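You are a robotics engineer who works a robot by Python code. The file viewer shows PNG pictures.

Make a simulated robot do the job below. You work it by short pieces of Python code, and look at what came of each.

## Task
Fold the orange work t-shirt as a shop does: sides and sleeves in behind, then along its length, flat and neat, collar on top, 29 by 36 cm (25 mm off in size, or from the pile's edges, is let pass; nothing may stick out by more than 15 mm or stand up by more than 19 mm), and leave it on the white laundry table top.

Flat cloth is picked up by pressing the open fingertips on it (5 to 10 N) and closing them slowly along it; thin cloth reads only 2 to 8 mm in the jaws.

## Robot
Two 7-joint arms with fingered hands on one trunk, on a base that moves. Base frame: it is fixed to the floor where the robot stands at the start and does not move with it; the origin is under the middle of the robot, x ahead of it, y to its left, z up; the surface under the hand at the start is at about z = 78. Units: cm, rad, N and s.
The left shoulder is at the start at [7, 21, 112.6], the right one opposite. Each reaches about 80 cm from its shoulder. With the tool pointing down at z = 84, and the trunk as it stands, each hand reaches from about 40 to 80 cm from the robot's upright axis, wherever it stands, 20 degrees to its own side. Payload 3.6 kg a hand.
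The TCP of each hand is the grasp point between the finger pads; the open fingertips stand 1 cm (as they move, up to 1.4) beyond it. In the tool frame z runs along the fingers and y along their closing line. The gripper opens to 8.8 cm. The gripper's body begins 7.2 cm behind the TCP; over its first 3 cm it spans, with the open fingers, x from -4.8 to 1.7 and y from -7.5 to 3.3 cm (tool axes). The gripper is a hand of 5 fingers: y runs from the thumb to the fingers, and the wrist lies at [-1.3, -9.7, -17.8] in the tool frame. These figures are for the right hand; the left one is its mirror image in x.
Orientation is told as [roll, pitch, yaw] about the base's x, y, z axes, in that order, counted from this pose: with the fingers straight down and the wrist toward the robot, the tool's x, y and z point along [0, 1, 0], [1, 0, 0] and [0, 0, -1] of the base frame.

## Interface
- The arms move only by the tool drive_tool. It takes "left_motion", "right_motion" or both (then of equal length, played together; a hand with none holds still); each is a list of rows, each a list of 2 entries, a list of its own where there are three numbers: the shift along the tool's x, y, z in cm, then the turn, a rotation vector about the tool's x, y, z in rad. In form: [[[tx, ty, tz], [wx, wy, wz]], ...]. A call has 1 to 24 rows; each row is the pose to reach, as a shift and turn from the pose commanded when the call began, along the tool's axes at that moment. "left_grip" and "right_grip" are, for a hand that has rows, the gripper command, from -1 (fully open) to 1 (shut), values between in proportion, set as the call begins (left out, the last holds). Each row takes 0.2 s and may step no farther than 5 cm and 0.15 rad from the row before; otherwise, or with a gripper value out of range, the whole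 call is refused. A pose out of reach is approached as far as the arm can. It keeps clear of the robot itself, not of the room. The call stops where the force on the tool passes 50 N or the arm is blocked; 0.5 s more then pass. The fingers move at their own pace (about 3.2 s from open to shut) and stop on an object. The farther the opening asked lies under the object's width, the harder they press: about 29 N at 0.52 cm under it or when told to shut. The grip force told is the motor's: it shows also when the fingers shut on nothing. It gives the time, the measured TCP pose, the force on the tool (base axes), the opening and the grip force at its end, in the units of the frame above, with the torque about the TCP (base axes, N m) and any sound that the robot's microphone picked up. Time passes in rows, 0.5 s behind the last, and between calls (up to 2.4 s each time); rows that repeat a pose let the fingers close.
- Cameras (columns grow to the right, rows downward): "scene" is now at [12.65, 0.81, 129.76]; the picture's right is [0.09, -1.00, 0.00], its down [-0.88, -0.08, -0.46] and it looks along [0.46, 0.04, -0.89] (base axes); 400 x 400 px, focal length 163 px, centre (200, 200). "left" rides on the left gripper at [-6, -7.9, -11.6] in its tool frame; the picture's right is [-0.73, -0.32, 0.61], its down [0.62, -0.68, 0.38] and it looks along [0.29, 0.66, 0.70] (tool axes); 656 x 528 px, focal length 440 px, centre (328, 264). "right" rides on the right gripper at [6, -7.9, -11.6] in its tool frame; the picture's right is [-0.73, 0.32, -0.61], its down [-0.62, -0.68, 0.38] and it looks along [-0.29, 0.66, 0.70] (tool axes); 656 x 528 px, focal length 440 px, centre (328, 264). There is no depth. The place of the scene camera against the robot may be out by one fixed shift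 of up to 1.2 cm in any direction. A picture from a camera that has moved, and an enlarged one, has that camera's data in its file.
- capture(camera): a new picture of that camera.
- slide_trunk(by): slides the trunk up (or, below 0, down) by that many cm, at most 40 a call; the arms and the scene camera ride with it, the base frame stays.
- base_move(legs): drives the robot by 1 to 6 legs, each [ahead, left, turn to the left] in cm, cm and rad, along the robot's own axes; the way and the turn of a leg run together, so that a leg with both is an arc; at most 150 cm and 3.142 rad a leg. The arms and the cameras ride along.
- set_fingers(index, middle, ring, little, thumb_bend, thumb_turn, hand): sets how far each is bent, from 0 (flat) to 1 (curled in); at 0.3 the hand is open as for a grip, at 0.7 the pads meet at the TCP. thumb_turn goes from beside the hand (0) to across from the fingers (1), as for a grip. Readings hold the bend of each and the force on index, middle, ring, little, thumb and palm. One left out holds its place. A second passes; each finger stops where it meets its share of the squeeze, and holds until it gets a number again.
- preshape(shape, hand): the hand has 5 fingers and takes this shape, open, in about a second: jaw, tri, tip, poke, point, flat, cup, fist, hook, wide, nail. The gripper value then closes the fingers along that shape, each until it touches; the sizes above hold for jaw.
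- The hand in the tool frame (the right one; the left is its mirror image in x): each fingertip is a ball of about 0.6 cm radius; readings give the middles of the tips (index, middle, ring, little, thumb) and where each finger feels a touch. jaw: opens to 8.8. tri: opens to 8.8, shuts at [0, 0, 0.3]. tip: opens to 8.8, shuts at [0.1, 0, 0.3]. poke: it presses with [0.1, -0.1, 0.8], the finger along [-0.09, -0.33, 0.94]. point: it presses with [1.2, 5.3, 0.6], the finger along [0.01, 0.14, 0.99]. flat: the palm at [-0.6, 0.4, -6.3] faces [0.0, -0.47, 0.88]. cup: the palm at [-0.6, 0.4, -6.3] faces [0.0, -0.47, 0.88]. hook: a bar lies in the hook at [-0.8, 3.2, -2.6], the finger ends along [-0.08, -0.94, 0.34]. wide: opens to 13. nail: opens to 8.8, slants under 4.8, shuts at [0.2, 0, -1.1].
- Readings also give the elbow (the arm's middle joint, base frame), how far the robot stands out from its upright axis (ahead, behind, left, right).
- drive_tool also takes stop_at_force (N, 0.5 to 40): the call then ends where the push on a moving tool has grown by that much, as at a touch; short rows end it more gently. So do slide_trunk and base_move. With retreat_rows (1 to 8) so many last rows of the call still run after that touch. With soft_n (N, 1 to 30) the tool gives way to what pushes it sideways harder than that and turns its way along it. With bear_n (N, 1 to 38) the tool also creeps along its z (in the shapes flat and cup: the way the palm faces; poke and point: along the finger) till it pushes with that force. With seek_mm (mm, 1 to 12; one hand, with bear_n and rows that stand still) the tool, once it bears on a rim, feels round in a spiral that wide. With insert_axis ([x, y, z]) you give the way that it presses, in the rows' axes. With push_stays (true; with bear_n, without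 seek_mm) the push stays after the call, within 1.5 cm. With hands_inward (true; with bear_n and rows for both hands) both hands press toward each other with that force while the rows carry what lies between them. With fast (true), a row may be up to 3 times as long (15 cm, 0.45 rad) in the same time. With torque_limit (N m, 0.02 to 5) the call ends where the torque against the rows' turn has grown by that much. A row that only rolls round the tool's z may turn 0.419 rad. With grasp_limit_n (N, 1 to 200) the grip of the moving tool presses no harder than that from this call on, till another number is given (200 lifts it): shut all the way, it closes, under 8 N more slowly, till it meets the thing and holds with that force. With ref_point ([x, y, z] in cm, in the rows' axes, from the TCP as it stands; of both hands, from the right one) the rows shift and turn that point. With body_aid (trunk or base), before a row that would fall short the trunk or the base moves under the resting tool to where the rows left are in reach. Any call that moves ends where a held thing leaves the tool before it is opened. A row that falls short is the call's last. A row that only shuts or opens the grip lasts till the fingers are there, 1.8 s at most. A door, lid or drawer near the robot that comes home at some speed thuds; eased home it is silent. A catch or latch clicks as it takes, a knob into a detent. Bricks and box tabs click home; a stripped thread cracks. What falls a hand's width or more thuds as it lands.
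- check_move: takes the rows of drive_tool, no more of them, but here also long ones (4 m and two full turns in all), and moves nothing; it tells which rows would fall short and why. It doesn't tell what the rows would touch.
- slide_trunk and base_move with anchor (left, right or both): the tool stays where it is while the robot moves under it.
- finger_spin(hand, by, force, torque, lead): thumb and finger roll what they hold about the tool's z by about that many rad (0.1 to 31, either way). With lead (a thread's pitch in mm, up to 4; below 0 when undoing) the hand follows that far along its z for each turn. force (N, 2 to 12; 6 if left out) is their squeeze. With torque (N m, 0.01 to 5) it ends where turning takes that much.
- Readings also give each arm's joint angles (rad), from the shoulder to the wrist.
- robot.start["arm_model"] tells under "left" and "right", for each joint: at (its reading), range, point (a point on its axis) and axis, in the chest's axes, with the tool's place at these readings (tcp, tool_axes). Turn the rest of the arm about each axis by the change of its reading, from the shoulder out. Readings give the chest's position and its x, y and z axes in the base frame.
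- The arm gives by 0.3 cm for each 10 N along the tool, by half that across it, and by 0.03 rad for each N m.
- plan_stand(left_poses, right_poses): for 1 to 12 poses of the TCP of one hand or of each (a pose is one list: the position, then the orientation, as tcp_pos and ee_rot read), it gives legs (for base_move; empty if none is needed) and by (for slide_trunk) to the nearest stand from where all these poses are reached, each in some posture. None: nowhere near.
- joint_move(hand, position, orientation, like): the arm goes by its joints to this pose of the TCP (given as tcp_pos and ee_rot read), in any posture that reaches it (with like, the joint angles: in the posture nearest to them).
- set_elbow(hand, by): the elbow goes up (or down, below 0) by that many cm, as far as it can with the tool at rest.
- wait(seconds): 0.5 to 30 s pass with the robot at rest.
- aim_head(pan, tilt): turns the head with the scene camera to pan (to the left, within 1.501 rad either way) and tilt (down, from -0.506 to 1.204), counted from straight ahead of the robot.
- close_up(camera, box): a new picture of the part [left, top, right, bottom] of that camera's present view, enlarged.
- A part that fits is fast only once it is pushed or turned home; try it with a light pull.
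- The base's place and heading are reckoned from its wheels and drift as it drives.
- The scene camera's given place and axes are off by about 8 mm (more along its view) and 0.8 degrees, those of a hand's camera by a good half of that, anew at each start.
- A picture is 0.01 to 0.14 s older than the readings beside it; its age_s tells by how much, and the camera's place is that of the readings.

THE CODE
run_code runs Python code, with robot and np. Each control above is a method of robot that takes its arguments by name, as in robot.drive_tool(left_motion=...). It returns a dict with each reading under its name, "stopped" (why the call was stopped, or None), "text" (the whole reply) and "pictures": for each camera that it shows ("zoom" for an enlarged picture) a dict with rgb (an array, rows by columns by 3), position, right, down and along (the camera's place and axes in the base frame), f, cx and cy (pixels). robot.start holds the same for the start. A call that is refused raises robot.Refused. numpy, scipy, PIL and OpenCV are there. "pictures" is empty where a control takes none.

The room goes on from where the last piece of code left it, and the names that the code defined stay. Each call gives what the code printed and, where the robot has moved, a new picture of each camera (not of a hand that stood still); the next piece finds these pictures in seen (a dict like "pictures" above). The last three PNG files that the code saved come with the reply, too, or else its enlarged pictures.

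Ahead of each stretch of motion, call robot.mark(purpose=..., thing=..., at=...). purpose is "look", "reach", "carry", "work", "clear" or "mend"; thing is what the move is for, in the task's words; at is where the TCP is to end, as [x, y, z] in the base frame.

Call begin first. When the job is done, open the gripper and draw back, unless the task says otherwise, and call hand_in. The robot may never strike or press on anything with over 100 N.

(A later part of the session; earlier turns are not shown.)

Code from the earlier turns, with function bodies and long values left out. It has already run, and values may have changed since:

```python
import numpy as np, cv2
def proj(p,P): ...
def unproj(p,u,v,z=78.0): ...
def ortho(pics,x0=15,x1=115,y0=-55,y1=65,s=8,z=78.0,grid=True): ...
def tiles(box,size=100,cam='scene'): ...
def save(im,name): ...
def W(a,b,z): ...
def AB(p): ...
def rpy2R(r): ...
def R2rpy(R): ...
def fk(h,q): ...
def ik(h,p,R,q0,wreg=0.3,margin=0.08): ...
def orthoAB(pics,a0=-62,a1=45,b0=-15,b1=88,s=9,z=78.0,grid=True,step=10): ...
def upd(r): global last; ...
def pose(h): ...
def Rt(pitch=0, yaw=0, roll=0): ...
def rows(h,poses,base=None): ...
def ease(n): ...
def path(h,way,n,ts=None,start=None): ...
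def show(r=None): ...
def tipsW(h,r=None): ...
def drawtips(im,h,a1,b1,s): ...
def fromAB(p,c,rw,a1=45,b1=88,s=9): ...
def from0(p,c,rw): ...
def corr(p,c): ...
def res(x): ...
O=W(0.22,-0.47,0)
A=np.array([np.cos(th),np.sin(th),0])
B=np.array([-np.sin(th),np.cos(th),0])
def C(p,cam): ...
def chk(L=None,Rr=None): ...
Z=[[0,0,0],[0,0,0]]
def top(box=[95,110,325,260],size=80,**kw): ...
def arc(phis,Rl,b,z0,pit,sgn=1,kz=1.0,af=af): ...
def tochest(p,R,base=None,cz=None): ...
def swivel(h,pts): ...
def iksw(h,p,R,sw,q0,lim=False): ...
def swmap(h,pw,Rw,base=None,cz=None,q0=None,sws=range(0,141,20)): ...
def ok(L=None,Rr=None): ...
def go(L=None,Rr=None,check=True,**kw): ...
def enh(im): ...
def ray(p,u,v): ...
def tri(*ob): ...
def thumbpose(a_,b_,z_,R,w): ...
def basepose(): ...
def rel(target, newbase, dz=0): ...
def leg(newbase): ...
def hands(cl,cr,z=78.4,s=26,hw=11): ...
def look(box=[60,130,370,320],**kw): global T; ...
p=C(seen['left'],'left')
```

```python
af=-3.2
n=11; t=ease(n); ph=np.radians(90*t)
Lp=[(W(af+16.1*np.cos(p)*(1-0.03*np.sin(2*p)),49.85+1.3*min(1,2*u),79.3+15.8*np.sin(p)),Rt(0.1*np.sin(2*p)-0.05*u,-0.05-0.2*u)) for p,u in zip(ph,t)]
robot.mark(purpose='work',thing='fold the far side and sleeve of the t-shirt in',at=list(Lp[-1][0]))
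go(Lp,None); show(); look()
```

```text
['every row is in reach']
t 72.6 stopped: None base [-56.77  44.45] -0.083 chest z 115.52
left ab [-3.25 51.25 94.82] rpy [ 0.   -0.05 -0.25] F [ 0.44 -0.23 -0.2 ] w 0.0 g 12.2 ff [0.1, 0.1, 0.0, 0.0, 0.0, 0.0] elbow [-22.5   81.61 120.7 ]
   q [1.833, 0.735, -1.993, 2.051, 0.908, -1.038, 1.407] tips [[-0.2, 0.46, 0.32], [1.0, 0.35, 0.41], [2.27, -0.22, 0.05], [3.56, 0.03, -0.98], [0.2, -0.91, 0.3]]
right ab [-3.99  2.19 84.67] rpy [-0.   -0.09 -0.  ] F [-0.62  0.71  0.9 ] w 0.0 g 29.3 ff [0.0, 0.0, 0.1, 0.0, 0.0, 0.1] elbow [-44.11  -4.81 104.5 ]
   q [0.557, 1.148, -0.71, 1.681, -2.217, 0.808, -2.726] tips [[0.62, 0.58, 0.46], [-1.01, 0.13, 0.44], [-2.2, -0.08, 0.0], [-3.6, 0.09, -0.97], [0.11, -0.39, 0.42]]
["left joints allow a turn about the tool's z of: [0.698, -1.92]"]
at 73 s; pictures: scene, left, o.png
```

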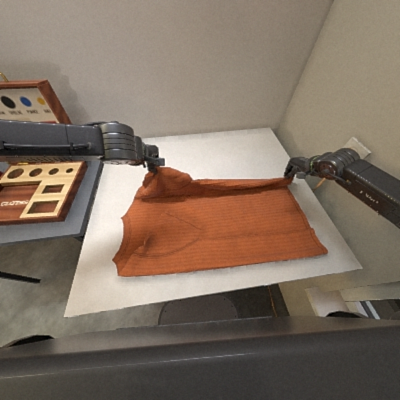

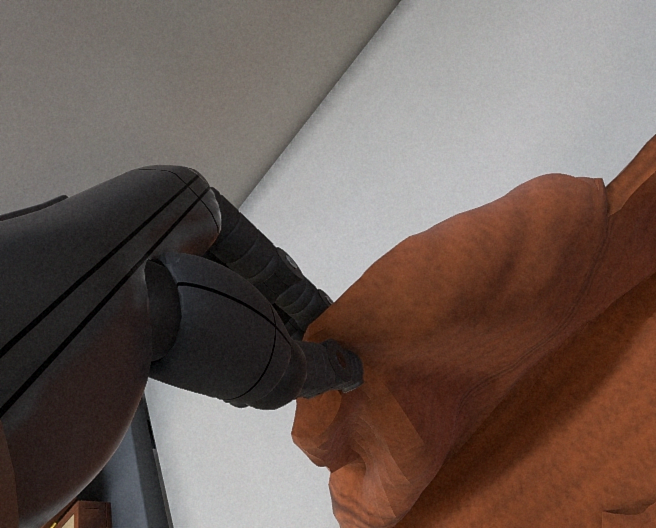

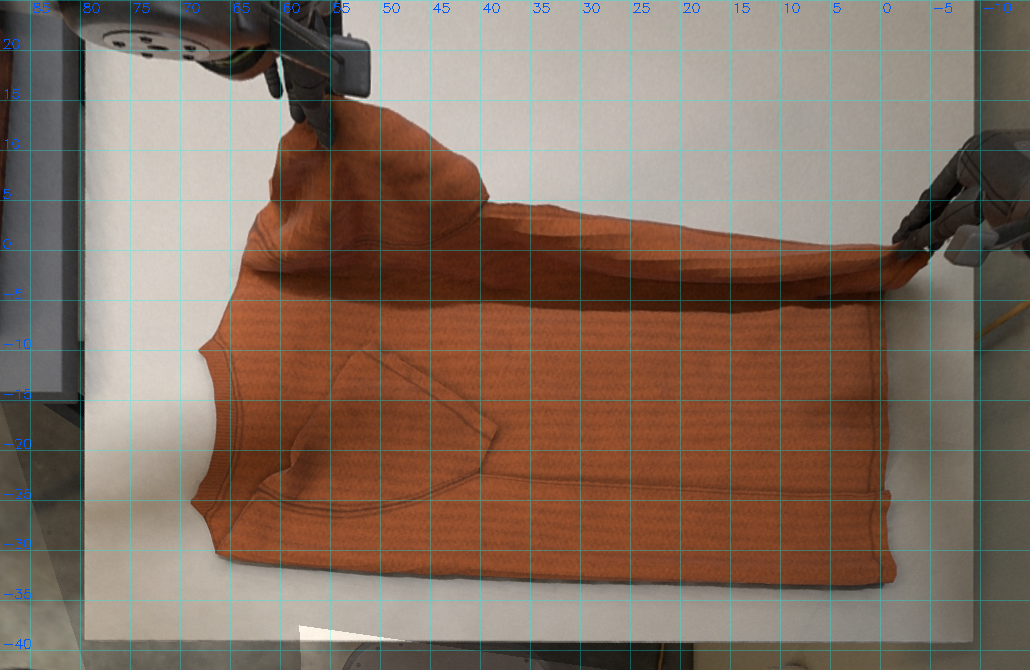

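```python
nb=(-68,46,-0.08)
for a_,z_,pt,yw in [(-10,93,-0.15,-0.25),(-18,81,-0.45,-0.25),(-18,80.5,0.2,-0.1),(-30,80.5,0.2,-0.1)]:
    print(' L',a_,swmap('left',W(a_,51,z_),Rt(pt,yw),nb,sws=range(120,39,-20)))
for a_,z_,pt,yw in [(-4,84.7,-0.1,0),(-9,80.7,-0.45,0),(-9,80.5,0.2,0)]:
    print(' R',a_,swmap('right',W(a_,2.2,z_),Rt(pt,yw),nb,sws=range(120,39,-20)))
robot.mark(purpose='work',thing='fold the far side and sleeve of the t-shirt in',at=list(pose('left')[0]))
r=upd(robot.base_move(legs=[leg(nb)],anchor='both')); show()
```

```text
L -10 120:j3  0.34 100:j6  0.39  80:j6  0.21  60:j6  0.05  40:j6 -0.08
 L -18 120:j6  0.14 100:j6  0.19  80:j6  0.26  60:j6  0.34  40:j6  0.42
 L -18 120:j3  0.31 100:j6  0.29  80:j6  0.09  60:j6 -0.08  40:j6 -0.21
 L -30 120:j3  0.22 100:j6  0.09  80:j6 -0.10  60:j6 -0.25  40:j6 -0.36
 R -4 120:j7  0.05 100:j7  0.06  80:j7 -0.02  60:j7 -0.13  40:j7 -0.28
 R -9 120:j5 -0.93 100:j5 -0.40  80:j5  0.25  60:j7 -0.03  40:j7 -0.36
 R -9 120:j7 -0.07 100:j7 -0.04  80:j7 -0.08  60:j7 -0.16  40:j7 -0.28
t 76.0 stopped: None base [-68.02  46.28] -0.074 chest z 115.53
left ab [-3.44 51.3  94.81] rpy [ 0.   -0.05 -0.25] F [-0.1  -0.02 -0.3 ] w 0.0 g 11.7 ff [0.0, 0.0, 0.1, 0.1, 0.0, 0.0] elbow [-30.97  77.67 120.  ]
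   q [1.773, 0.527, -1.976, 1.531, 1.126, -0.843, 1.087] tips [[-0.2, 0.46, 0.32], [1.0, 0.35, 0.41], [2.27, -0.22, 0.05], [3.56, 0.03, -0.98], [0.2, -0.91, 0.3]]
right ab [-4.19  2.24 84.64] rpy [ 0.   -0.1  -0.01] F [-1.04  0.13  0.9 ] w 0.0 g 29.1 ff [0.1, 0.0, 0.0, 0.0, 0.0, 0.0] elbow [-44.83   1.36 106.3 ]
   q [1.079, 0.88, -1.173, 1.091, -1.953, 0.695, -2.99] tips [[0.62, 0.58, 0.46], [-1.01, 0.13, 0.44], [-2.2, -0.08, 0.0], [-3.6, 0.09, -0.97], [0.11, -0.39, 0.42]]
at 76 s; pictures: scene
```

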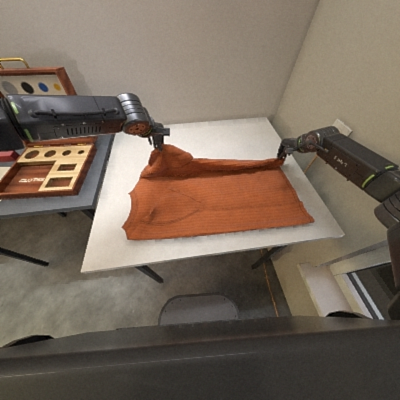

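```python
n=11; t=ease(n); ph=np.radians(90+83*t)
Lp=[(W(-3.4+14.0*np.cos(p),51.3-0.8*u,79.3+15.6*np.sin(p)),Rt(-0.05-0.4*u,-0.25+0.05*u)) for p,u in zip(ph,t)]
ph=np.radians(90+73*t)
Rp=[(W(-4.2+4.8*np.cos(p),2.2,79.3+5.4*np.sin(p)),Rt(-0.1-0.35*u)) for p,u in zip(ph,t)]
robot.mark(purpose='work',thing='fold the far side and sleeve of the t-shirt in',at=list(Lp[-1][0]))
go(Lp,Rp); show(); look([70,130,350,280])
```

```text
['every row is in reach']
t 78.6 stopped: None base [-68.02  46.28] -0.074 chest z 115.44
left ab [-17.35  50.48  81.17] rpy [ 0.   -0.45 -0.2 ] F [-0.2  -0.03  0.7 ] w 0.0 g 11.8 ff [0.1, 0.0, 0.0, 0.0, 0.0, 0.0] elbow [-32.92  80.28 107.9 ]
   q [1.337, 0.616, -2.115, 2.044, -0.138, -1.297, 1.979] tips [[-0.2, 0.46, 0.32], [1.0, 0.35, 0.41], [2.27, -0.22, 0.05], [3.56, 0.03, -0.98], [0.15, -0.7, 0.28]]
right ab [-8.79  2.15 80.92] rpy [ 0.   -0.45 -0.  ] F [-0.48  0.43  1.1 ] w 0.0 g 29.2 ff [0.1, 0.0, 0.0, 0.1, 0.1, 0.0] elbow [-53.31  -1.27 101.8 ]
   q [0.592, 1.033, -0.885, 1.398, -2.641, 0.258, -2.416] tips [[0.62, 0.58, 0.46], [-1.01, 0.13, 0.44], [-2.2, -0.08, 0.0], [-3.6, 0.09, -0.97], [0.11, -0.39, 0.42]]
["left joints allow a turn about the tool's z of: [5.236, -0.175]", "right joints allow a turn about the tool's z of: [0.175, -0.175]"]
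at 79 s; pictures: scene, right, left, o.png
```

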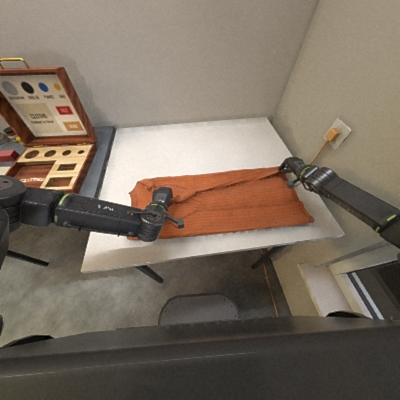

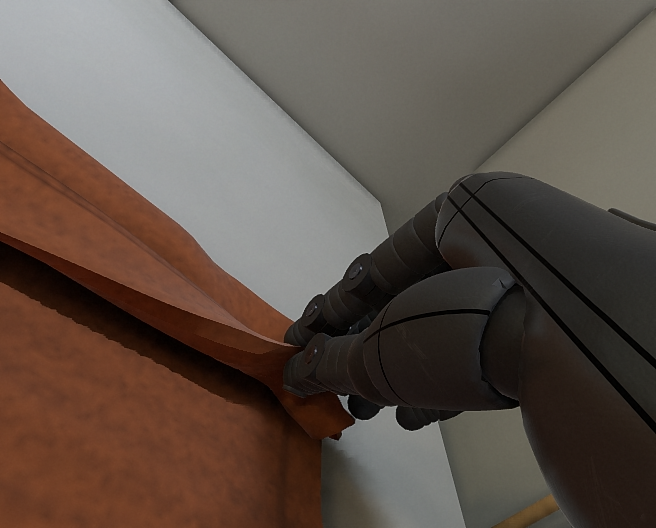

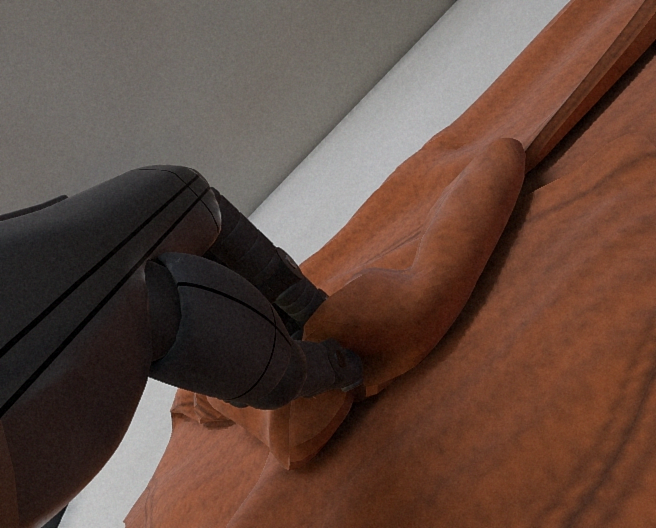

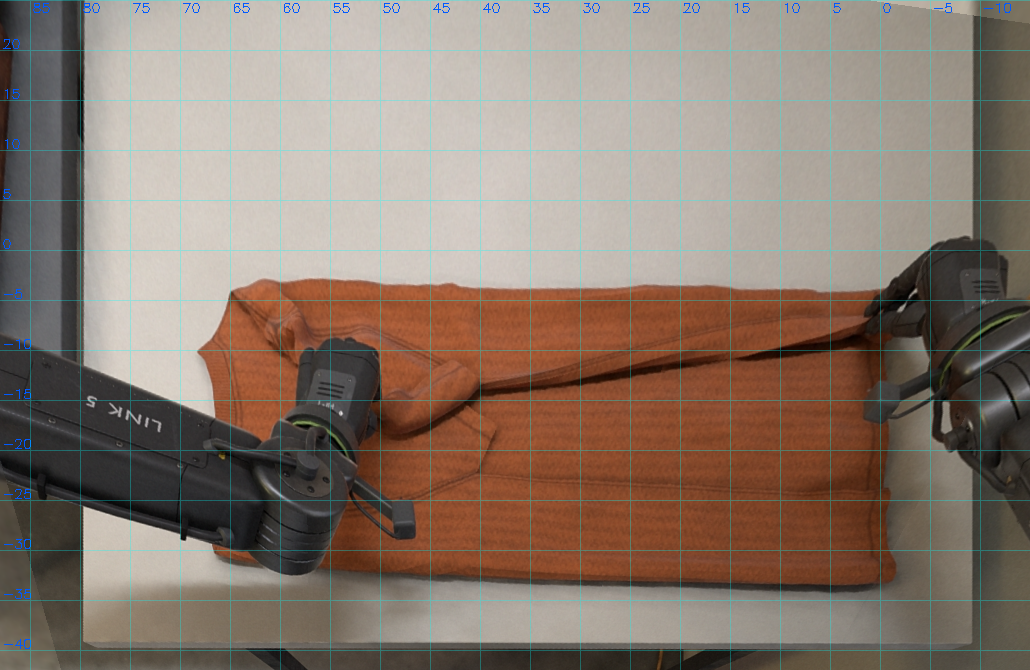

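```python
a=C(robot.close_up(camera='scene',box=[120,160,187,227])['pictures']['zoom'],'scene')
b=C(robot.close_up(camera='left',box=[110,330,340,515])['pictures']['zoom'],'left')
save(np.hstack([cv2.resize(enh(a['rgb']),(700,700),interpolation=cv2.INTER_CUBIC),cv2.resize(enh(b['rgb']),(870,700),interpolation=cv2.INTER_CUBIC)]),'z.png')
```

```text
at 79 s; pictures: z.png
```

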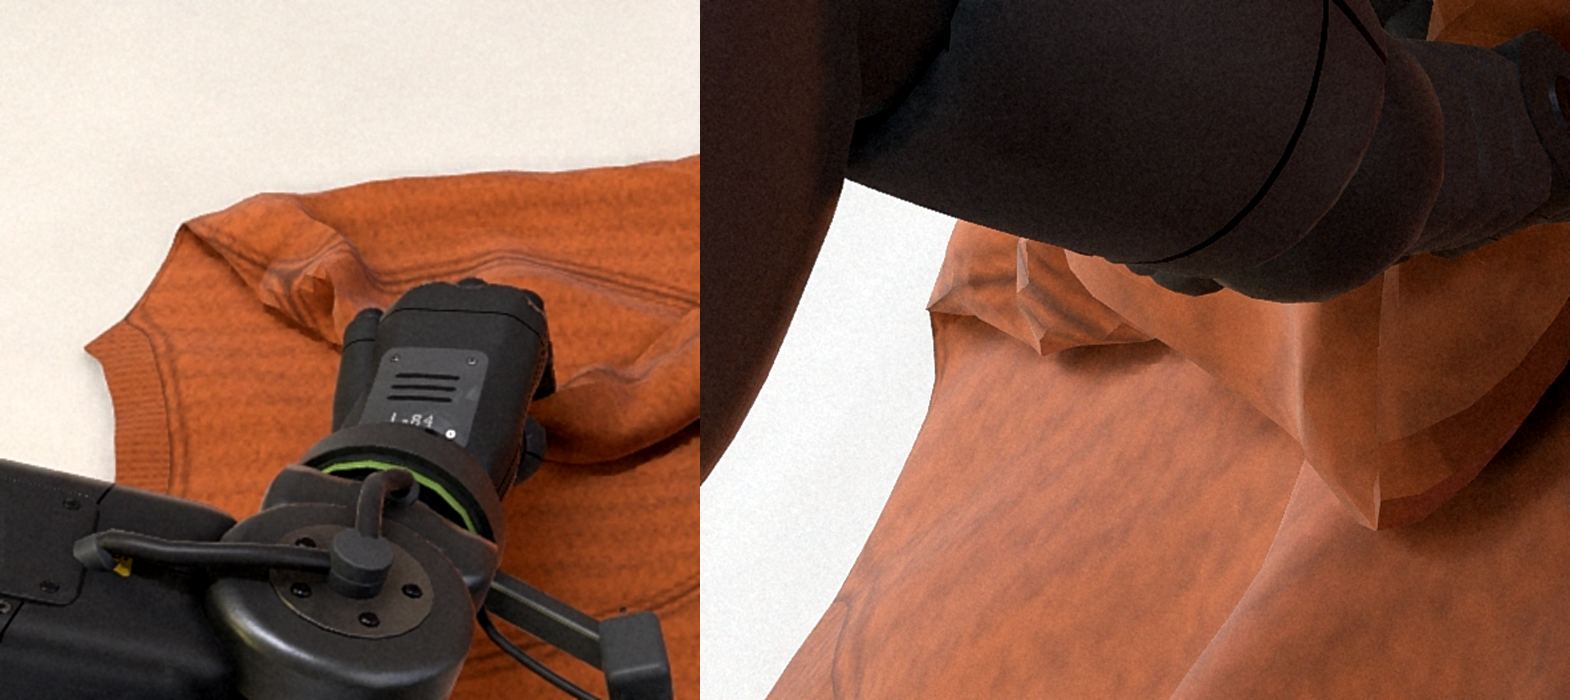

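```python
robot.mark(purpose='clear',thing='let go of the far side of the t-shirt',at=list(W(-18.5,50.3,81.6)))
n=7
Lp=path('left',[(W(-18.2,50.2,81.1),Rt(-0.35,-0.2)),(W(-18.6,50.2,82.3),Rt(-0.05,-0.2))],n,ts=[0,0.6,1])
Rp=path('right',[(W(-9.8,2.2,80.7),Rt(-0.35)),(W(-10.3,2.2,82.3),Rt(-0.1))],n,ts=[0,0.6,1])
go(Lp,Rp,left_grip=0.2,right_grip=0.2); show(); look([70,130,350,280])
```

```text
['every row is in reach']
t 81.2 stopped: None base [-68.02  46.28] -0.074 chest z 115.49
left ab [-18.47  50.21  82.32] rpy [ 0.   -0.04 -0.2 ] F [ 0.1   0.02 -0.3 ] w 3.45 g 0.0 ff [0.1, 0.1, 0.1, 0.0, 0.0, 0.1] elbow [-31.61  79.69 112.7 ]
   q [1.517, 0.599, -2.049, 2.016, 0.52, -1.119, 1.714] tips [[-0.5, 2.29, 0.29], [0.92, 2.25, 0.33], [2.38, 2.37, 0.12], [3.61, 2.62, -1.01], [-0.03, -2.43, 0.31]]
right ab [-10.31   2.24  82.24] rpy [-0.  -0.1  0. ] F [-0.38 -0.16 -0.2 ] w 3.51 g 0.1 ff [0.0, 0.0, 0.0, 0.0, 0.0, 0.0] elbow [-50.25  -1.98 106.3 ]
   q [0.939, 1.072, -1.185, 1.389, -2.084, 0.62, -2.779] tips [[0.41, 2.38, 0.37], [-0.99, 2.45, 0.28], [-2.23, 2.43, -0.01], [-3.66, 2.54, -1.01], [0.02, -2.61, 0.23]]
["left joints allow a turn about the tool's z of: [0.873, -1.92]", "right joints allow a turn about the tool's z of: [2.094, 0.0]"]
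at 81 s; pictures: scene, right, left, o.png
```

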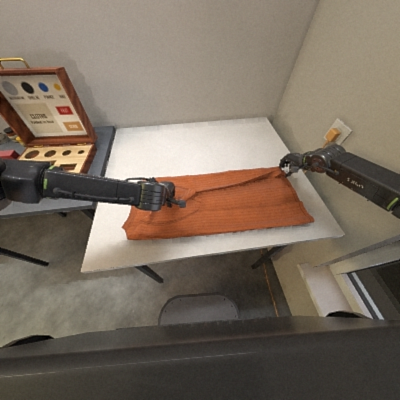

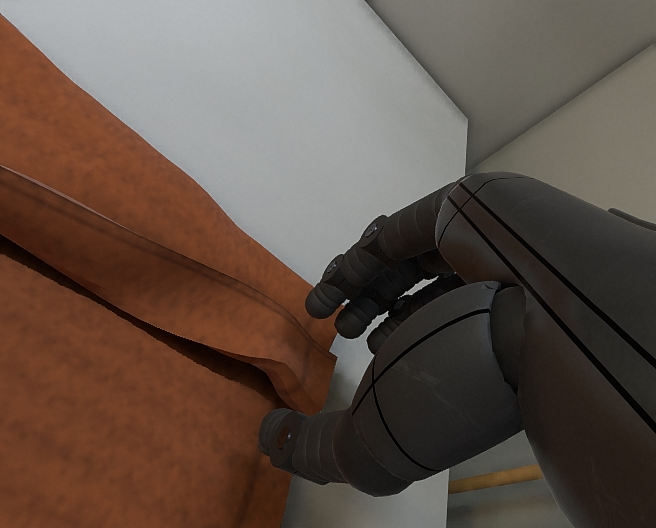

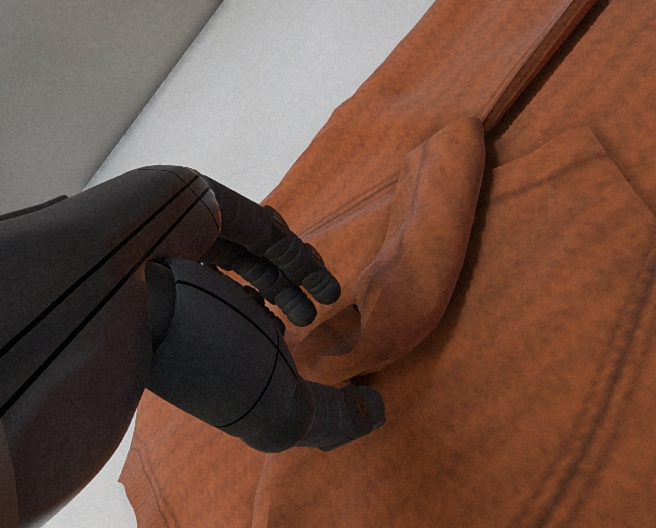

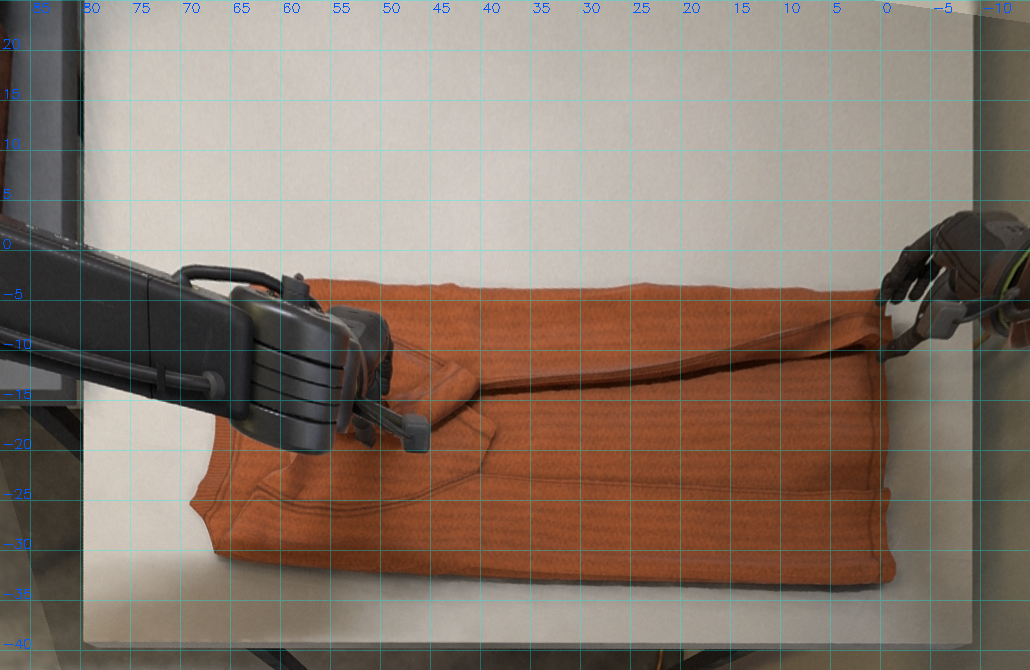

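```python
S4={k:C(v,k) for k,v in seen.items()}
sc=S4['scene']
def sc_uv(a_,b_,z=78.6): return proj(sc,W(a_,b_,z))[0]
print('hem cuff corner',tri((sc,*sc_uv(-6.6,-1.1)),(S4['right'],337,358)))
print('sleeve lower corner',tri((sc,*sc_uv(-11.3,43.4)),(S4['left'],408,153)))
for z in (79.5,80.5):
    print(z,'L free',[AB(unproj(S4['left'],u,v,z))[:2] for u,v in [(408,153),(392,215),(360,275),(357,305),(330,335)]],'crease',[AB(unproj(S4['left'],u,v,z))[:2] for u,v in [(482,125),(475,230),(440,320),(370,370)]])
    print(z,'R free',[AB(unproj(S4['right'],u,v,z))[:2] for u,v in [(0,168),(140,235),(255,285),(337,358)]])
a=C(robot.close_up(camera='scene',box=[160,160,227,227])['pictures']['zoom'],'scene')
b=C(robot.close_up(camera='scene',box=[227,145,294,212])['pictures']['zoom'],'scene')
save(cv2.resize(np.hstack([enh(a['rgb']),enh(b['rgb'])]),None,fx=1.6,fy=1.6,interpolation=cv2.INTER_CUBIC),'z.png')
```

```text
hem cuff corner (array([-7.57, -0.14, 79.75]), [0.03, 0.03])
sleeve lower corner (array([-13.71,  43.28,  81.46]), [0.2, 0.2])
79.5 L free [array([-11.61,  42.68]), array([-13.63,  45.43]), array([-14.66,  48.39]), array([-15.73,  49.37]), array([-15.75,  51.19])] crease [array([-14.08,  40.03]), array([-17.6 ,  43.85]), array([-19.23,  47.27]), array([-18.51,  50.62])]
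79.5 R free [array([-9.64, 13.36]), array([-8.46,  9.08]), array([-6.96,  4.52]), array([-7.32, -0.31])]
80.5 L free [array([-12.77,  42.91]), array([-14.65,  45.47]), array([-15.61,  48.23]), array([-16.6 ,  49.14]), array([-16.62,  50.83])] crease [array([-15.07,  40.45]), array([-18.34,  44.  ]), array([-19.86,  47.18]), array([-19.19,  50.3 ])]
80.5 R free [array([-10.32,  12.98]), array([-9.22,  9.02]), array([-7.83,  4.79]), array([-8.17,  0.33])]
at 81 s; pictures: z.png
```

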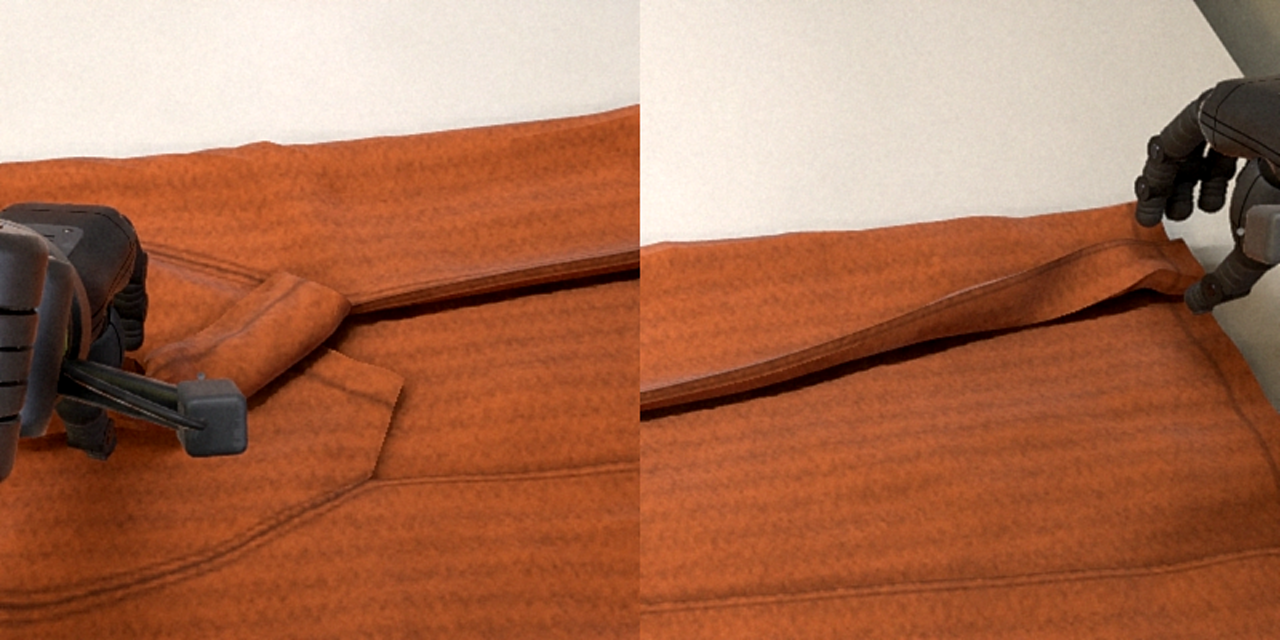

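```python
def fingpose(h,a_,b_,z_,R,w): return (W(a_,b_,z_)-R@np.array([0.9 if h=='left' else -0.9,w/2+0.6,0.3]),R)
w=6.0; g=1-w/4.4
RL=Rt(0.17,-0.25); RR=Rt(0.17,-0.2)
Lp=path('left',[fingpose('left',-12.6,49.6,81.8,Rt(0.1,-0.25),5.2),fingpose('left',-12.2,49.6,80.0,RL,w)],7,ts=[0,0.6,1])
Rp=path('right',[fingpose('right',-5.9,2.6,81.6,Rt(0.08,-0.15),5.2),fingpose('right',-5.7,3.0,79.95,RR,w)],7,ts=[0,0.6,1])
Lp+=path('left',[fingpose('left',-20,48.9,80.0,RL,w),fingpose('left',-26.5,48.3,80.6,RL,w)],13,start=Lp[-1])
Rp+=path('right',[fingpose('right',-11,3.2,79.7,RR,w),fingpose('right',-15.5,3.4,80.2,RR,w)],13,start=Rp[-1])
robot.mark(purpose='work',thing='stroke the cuffs of the folded side flat',at=list(Lp[-1][0]))
go(Lp,Rp,left_grip=g,right_grip=g); show(); look([70,130,350,280])
```

```text
['every row is in reach']
t 85.6 stopped: None base [-68.02  46.28] -0.074 chest z 115.44
left ab [-30.12  48.31  81.5 ] rpy [-0.    0.16 -0.25] F [ 0.67  0.21 -0.6 ] w 6.08 g 0.0 ff [0.0, 0.0, 0.0, 0.0, 0.0, 0.0] elbow [-30.87  77.69 112.4 ]
   q [1.511, 0.525, -2.075, 2.243, 0.667, -1.264, 1.806] tips [[-0.5, 3.52, 0.34], [0.93, 3.63, 0.26], [2.39, 3.57, 0.05], [3.53, 3.78, -1.12], [0.01, -3.66, 0.27]]
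right ab [-18.75   4.97  81.17] rpy [ 0.    0.17 -0.2 ] F [-1.59  0.44  0.5 ] w 6.12 g 0.0 ff [0.0, 0.1, 0.1, 0.0, 0.0, 0.0] elbow [-52.64  -3.49 108.  ]
   q [0.956, 1.18, -1.257, 1.669, -2.145, 0.958, -2.405] tips [[0.44, 3.61, 0.39], [-0.9, 3.6, 0.29], [-2.33, 3.6, 0.02], [-3.61, 3.67, -1.1], [-0.01, -3.69, 0.29]]
["left joints allow a turn about the tool's z of: [1.047, -1.92]", "right joints allow a turn about the tool's z of: [0.698, -0.349]"]
at 86 s; pictures: scene, right, left, o.png
```

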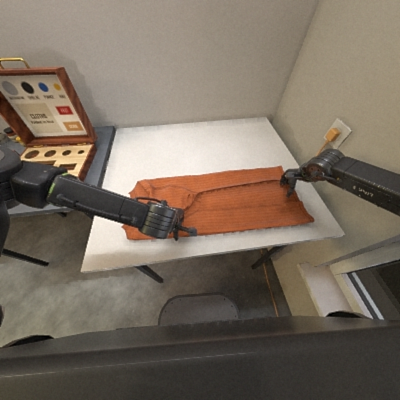

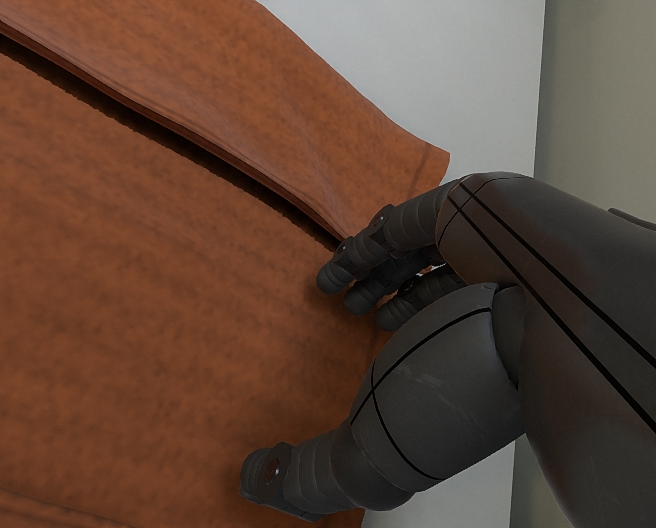

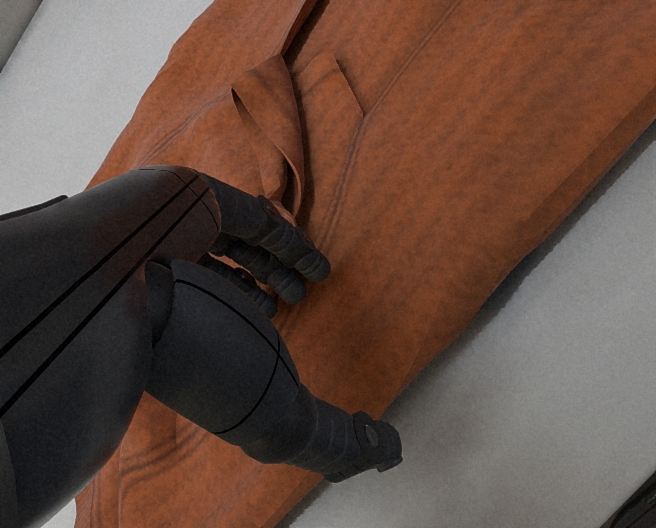

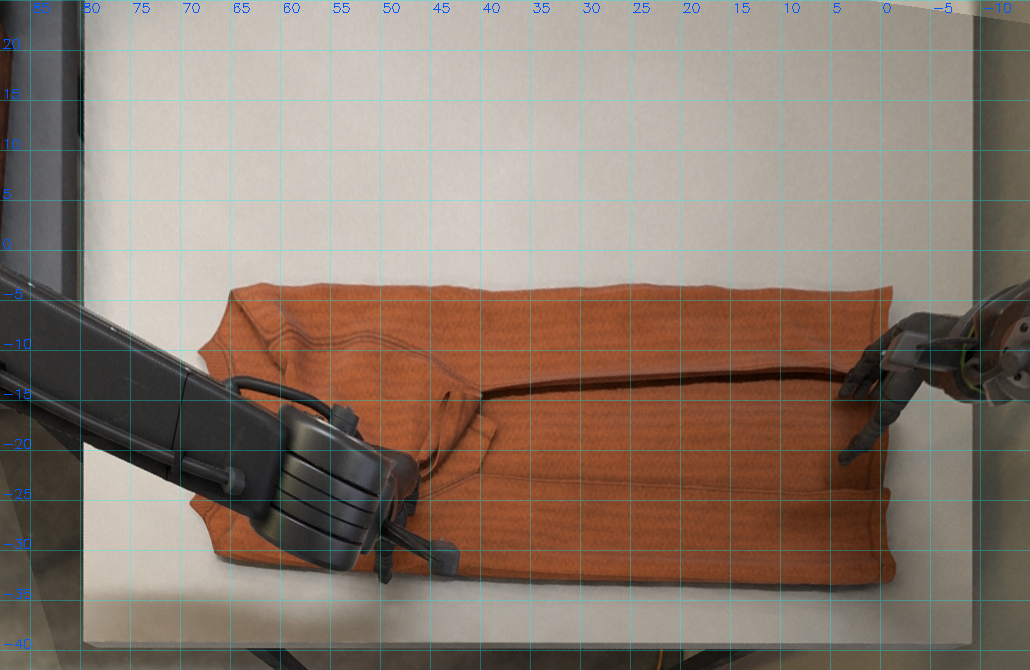

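```python
S5={k:C(v,k) for k,v in seen.items()}
a=C(robot.close_up(camera='scene',box=[140,160,207,227])['pictures']['zoom'],'scene')
b=C(robot.close_up(camera='left',box=[170,10,400,195])['pictures']['zoom'],'left')
save(np.hstack([cv2.resize(enh(a['rgb']),(700,700),interpolation=cv2.INTER_CUBIC),cv2.resize(enh(b['rgb']),(870,700),interpolation=cv2.INTER_CUBIC)]),'z.png')
print('sleeve lower corner',tri((sc,*sc_uv(-14.1,43.3)),(S5['left'],233,88)))
print('armpit',tri((sc,*sc_uv(-14.4,40.1)),(S5['left'],281,55)))
for z in (79,80,81):
    print(z,'R edge',[AB(unproj(S5['right'],u,v,z))[:2] for u,v in [(0,25),(150,108),(280,185),(340,235)]],'scene',[AB(unproj(sc,*sc_uv(aa,bb),z))[:2] for aa,bb in [(-12.5,25),(-11.8,15),(-11.5,8),(-12.2,4)]])
```

```text
sleeve lower corner (array([-16.38,  43.25,  81.69]), [0.1, 0.1])
armpit (array([-15.26,  40.11,  79.74]), [0.08, 0.08])
79 R edge [array([-12.53,  18.24]), array([-12.13,  13.38]), array([-11.9 ,   7.77]), array([-12.44,   4.38])] scene [array([-12.81,  25.15]), array([-12.11,  15.22]), array([-11.81,   8.28]), array([-12.51,   4.3 ])]
80 R edge [array([-13.21,  17.81]), array([-12.84,  13.28]), array([-12.63,   8.04]), array([-13.12,   4.88])] scene [array([-13.57,  25.5 ]), array([-12.89,  15.76]), array([-12.59,   8.94]), array([-13.28,   5.04])]
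81 R edge [array([-13.89,  17.38]), array([-13.55,  13.17]), array([-13.35,   8.31]), array([-13.81,   5.38])] scene [array([-14.33,  25.85]), array([-13.66,  16.3 ]), array([-13.38,   9.61]), array([-14.05,   5.78])]
at 86 s; pictures: z.png
```

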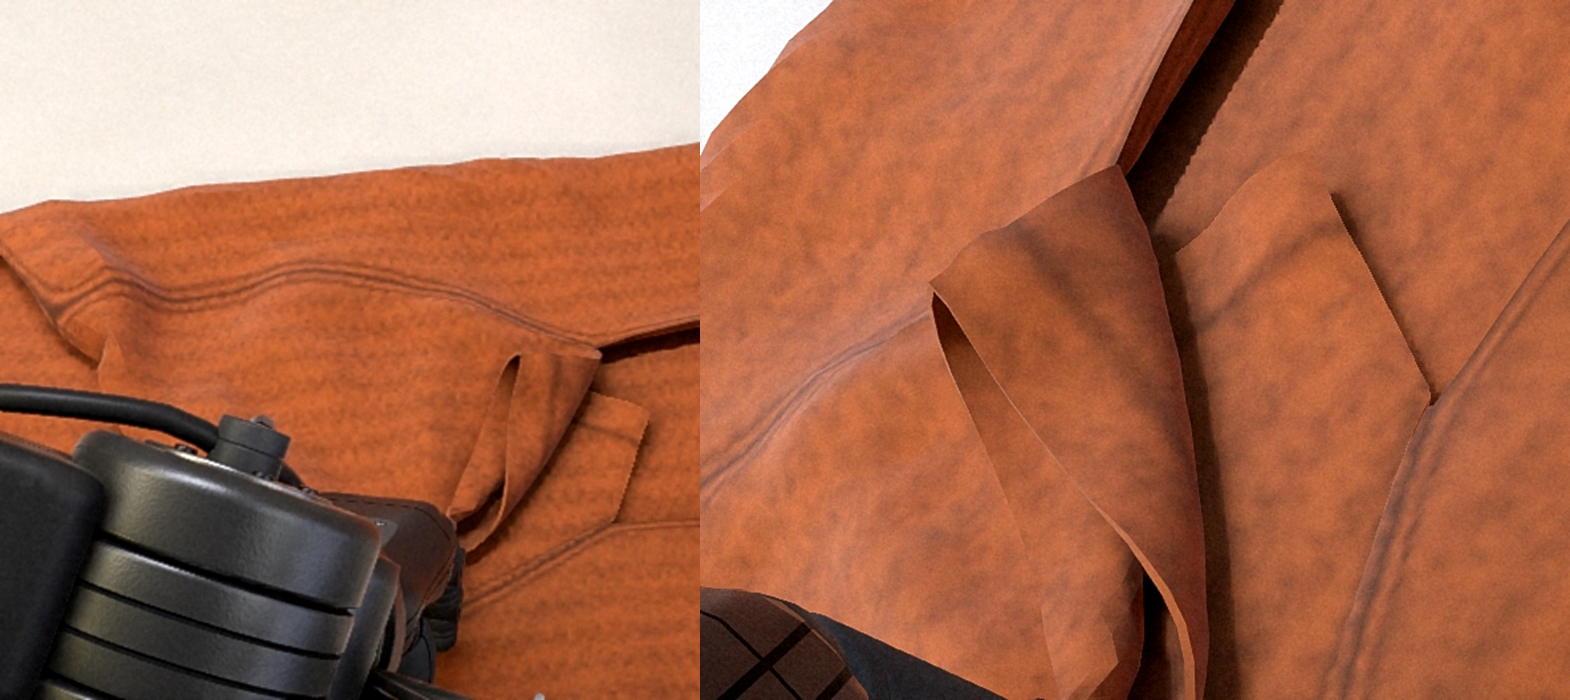

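```python
Lp=path('left',[fingpose('left',-24.5,48.6,83.3,RL,w),fingpose('left',-16,48.4,83.6,RL,w),fingpose('left',-13.6,47.6,80.5,RL,w)],9)
Lp+=path('left',[fingpose('left',-17,42.6,80.2,RL,w),fingpose('left',-19.8,38.6,80.3,RL,w),fingpose('left',-21,37,82.5,RL,w)],11,start=Lp[-1])
Rp=path('right',[fingpose('right',-15.8,3.6,85,Rt(0.1,-0.2),w)],5); Rp+=[Rp[-1]]*15
robot.mark(purpose='work',thing='stroke the sleeve corner flat',at=list(Lp[-1][0]))
go(Lp,Rp); show(); look([70,130,350,280])
```

```text
['every row is in reach']
t 90.2 stopped: None base [-68.02  46.28] -0.074 chest z 115.52
left ab [-24.56  37.03  83.3 ] rpy [ 0.01  0.17 -0.25] F [ 0.08  0.12 -0.4 ] w 6.08 g 0.1 ff [0.1, 0.0, 0.0, 0.0, 0.0, 0.0] elbow [-28.72  67.19 113.  ]
   q [1.524, 0.183, -1.939, 1.827, 0.913, -1.236, 1.684] tips [[-0.5, 3.52, 0.34], [0.93, 3.63, 0.26], [2.39, 3.57, 0.05], [3.53, 3.78, -1.12], [0.01, -3.66, 0.27]]
right ab [-19.06   5.23  85.63] rpy [-0.01  0.1  -0.21] F [-1.25  0.2   0.1 ] w 6.12 g 0.0 ff [0.1, 0.0, 0.0, 0.1, 0.0, 0.1] elbow [-54.12  -4.35 109.7 ]
   q [0.991, 1.253, -1.222, 1.806, -2.185, 1.009, -2.334] tips [[0.44, 3.61, 0.39], [-0.9, 3.6, 0.29], [-2.33, 3.6, 0.02], [-3.61, 3.67, -1.1], [-0.01, -3.69, 0.29]]
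["left joints allow a turn about the tool's z of: [0.873, -1.222]", "right joints allow a turn about the tool's z of: [0.524, -0.349]"]
at 90 s; pictures: scene, right, left, o.png
```

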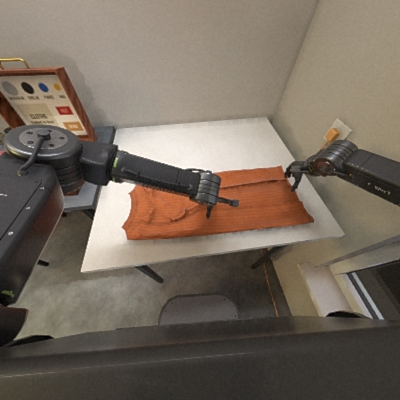

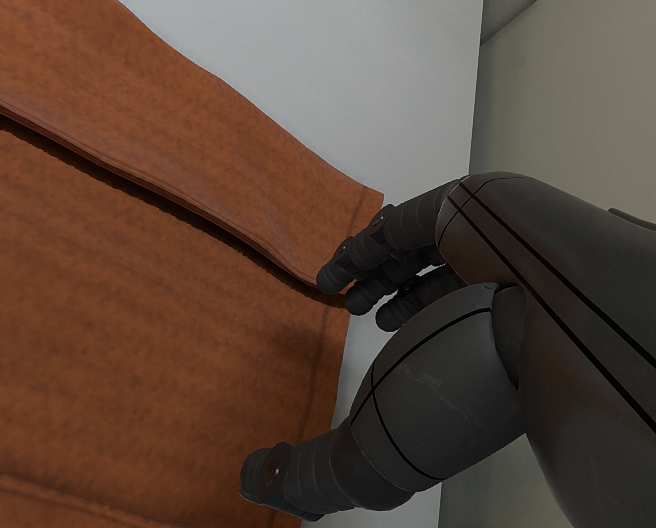

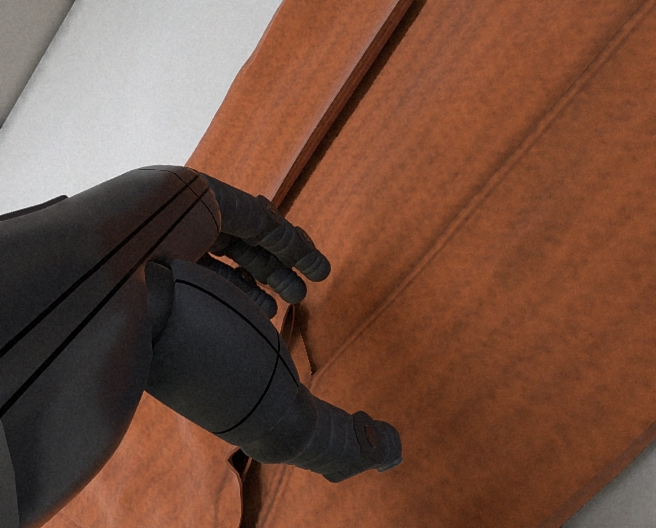

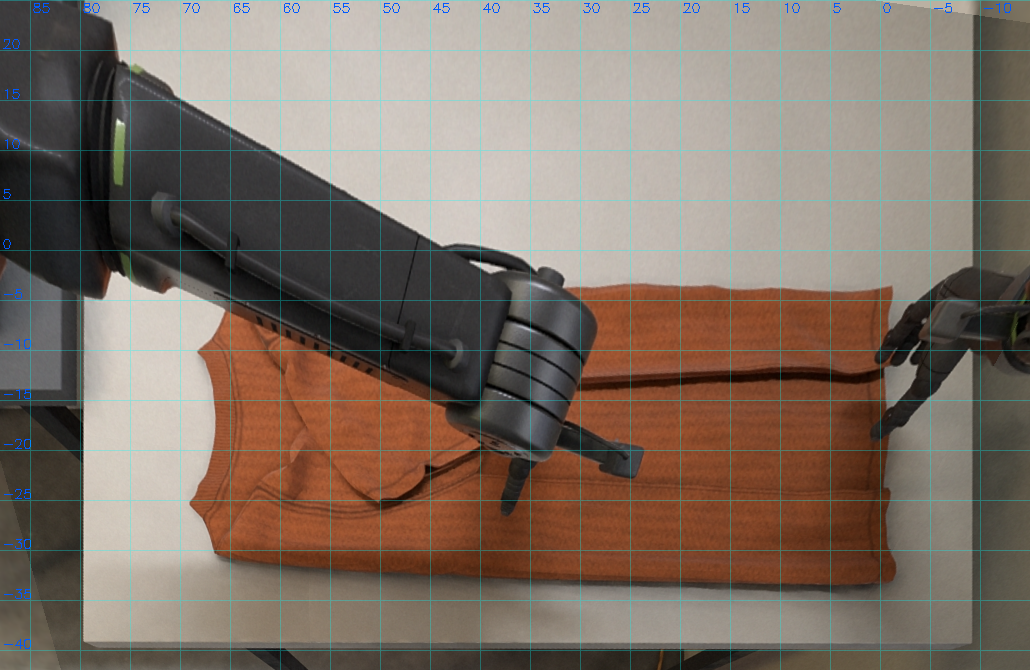

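```python
def gray(im): return im.astype(np.float32)@np.array([0.5,0.35,0.15],np.float32)
def warp(pics,a0,a1,b0,b1,s,z):
    H=int((a1-a0)*s);Wd=int((b1-b0)*s)
    aa=a1-(np.arange(H)+.5)/s; bb=b1-(np.arange(Wd)+.5)/s
    X,Y=np.meshgrid(aa,bb,indexing='ij'); P=O+X[...,None]*A+Y[...,None]*B+np.array([0,0,z])
    out=np.zeros((H,Wd),np.float32); M=np.zeros((H,Wd),bool)
    for p in pics:
        uv,zc=proj(p,P); h,w_=p['g'].shape
        m=(zc>0)&(uv[...,0]>2)&(uv[...,0]<w_-3)&(uv[...,1]>2)&(uv[...,1]<h-3)
        if not m.any(): continue
        mx=(uv[...,0]-.5).astype(np.float32); my=(uv[...,1]-.5).astype(np.float32)
        im=cv2.remap(p['g'],mx,my,cv2.INTER_LINEAR); mk=cv2.remap(p['m'],mx,my,cv2.INTER_NEAREST)>0
        out[m]=im[m]; M[m]=mk[m]
    return out,M
def prep(p,sig=0.7):
    q=dict(p); im=p['rgb'].astype(np.float32); q['g']=np.log(cv2.GaussianBlur(gray(p['rgb']),(0,0),sig)+5)
    ib=cv2.GaussianBlur(im,(0,0),1.2)
    q['m']=((ib[...,0]>1.45*ib[...,1])&(ib[...,0]>55)).astype(np.uint8); return q
def sweep(V1,V2,a0=-37,a1=0,b0=-4,b1=72,s=10,zs=np.arange(77.4,82.6,0.1),win=8):
    V1=[prep(p) for p in V1]; V2=[prep(p) for p in V2]; sc_=[]
    G=lambda x,sg:cv2.GaussianBlur(x,(0,0),sg)
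    for z in zs:
        I=[]
        for V in (V1,V2):
            g,m=warp(V,a0,a1,b0,b1,s,z); m=m.astype(np.float32)
            d=(G(g*m,1.0)/(G(m,1.0)+1e-6)-G(g*m,3.5)/(G(m,3.5)+1e-6))*m
            d=d/np.sqrt(G(d*d,5)/(G(m,5)+1e-6)+1e-6); I.append((d,m))
        m=I[0][1]*I[1][1]
        n=G(I[0][0]*I[1][0]*m,win)/np.sqrt(G(I[0][0]**2*m,win)*G(I[1][0]**2*m,win)+1e-9)
        sc_.append(np.where(m>0,n,0))
    sc_=np.array(sc_); return zs[sc_.argmax(0)],sc_.max(0)
def hvis(Hm,cf,a1=0,b1=72,s=10,lo=78,hi=82,thr=0.3):
    im=cv2.applyColorMap(np.clip((Hm-lo)/(hi-lo)*255,0,255).astype(np.uint8),cv2.COLORMAP_TURBO)[...,::-1].copy(); im[cf<thr]=40
    for r_ in range(15,Hm.shape[0]-5,25):
        for c_ in range(20,Hm.shape[1]-15,45):
            if cf[r_,c_]>thr: cv2.putText(im,'%.1f'%(Hm[r_,c_]-78),(c_-11,r_+4),0,0.38,(255,255,255),1)
    for b_ in range(0,int(b1),10): cv2.putText(im,'|%d'%b_,(int((b1-b_)*s),10),0,0.4,(255,255,0),1)
    for a_ in range(-35,int(a1),5): cv2.putText(im,'%d'%a_,(0,int((a1-a_)*s)+4),0,0.4,(255,255,0),1)
    return im
Ts=[C(p,'scene') for p in tiles([120,160,320,245],67)]
Lc=C(robot.capture(camera='left')['pictures']['left'],'left'); Rc_=C(robot.capture(camera='right')['pictures']['right'],'right')
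H1,c1=sweep(Ts,[Lc]); H2,c2=sweep(Ts,[Rc_])
save(np.vstack([hvis(H1,c1),hvis(H2,c2)]),'hm.png')
```

```text
at 90 s; pictures: hm.png
```

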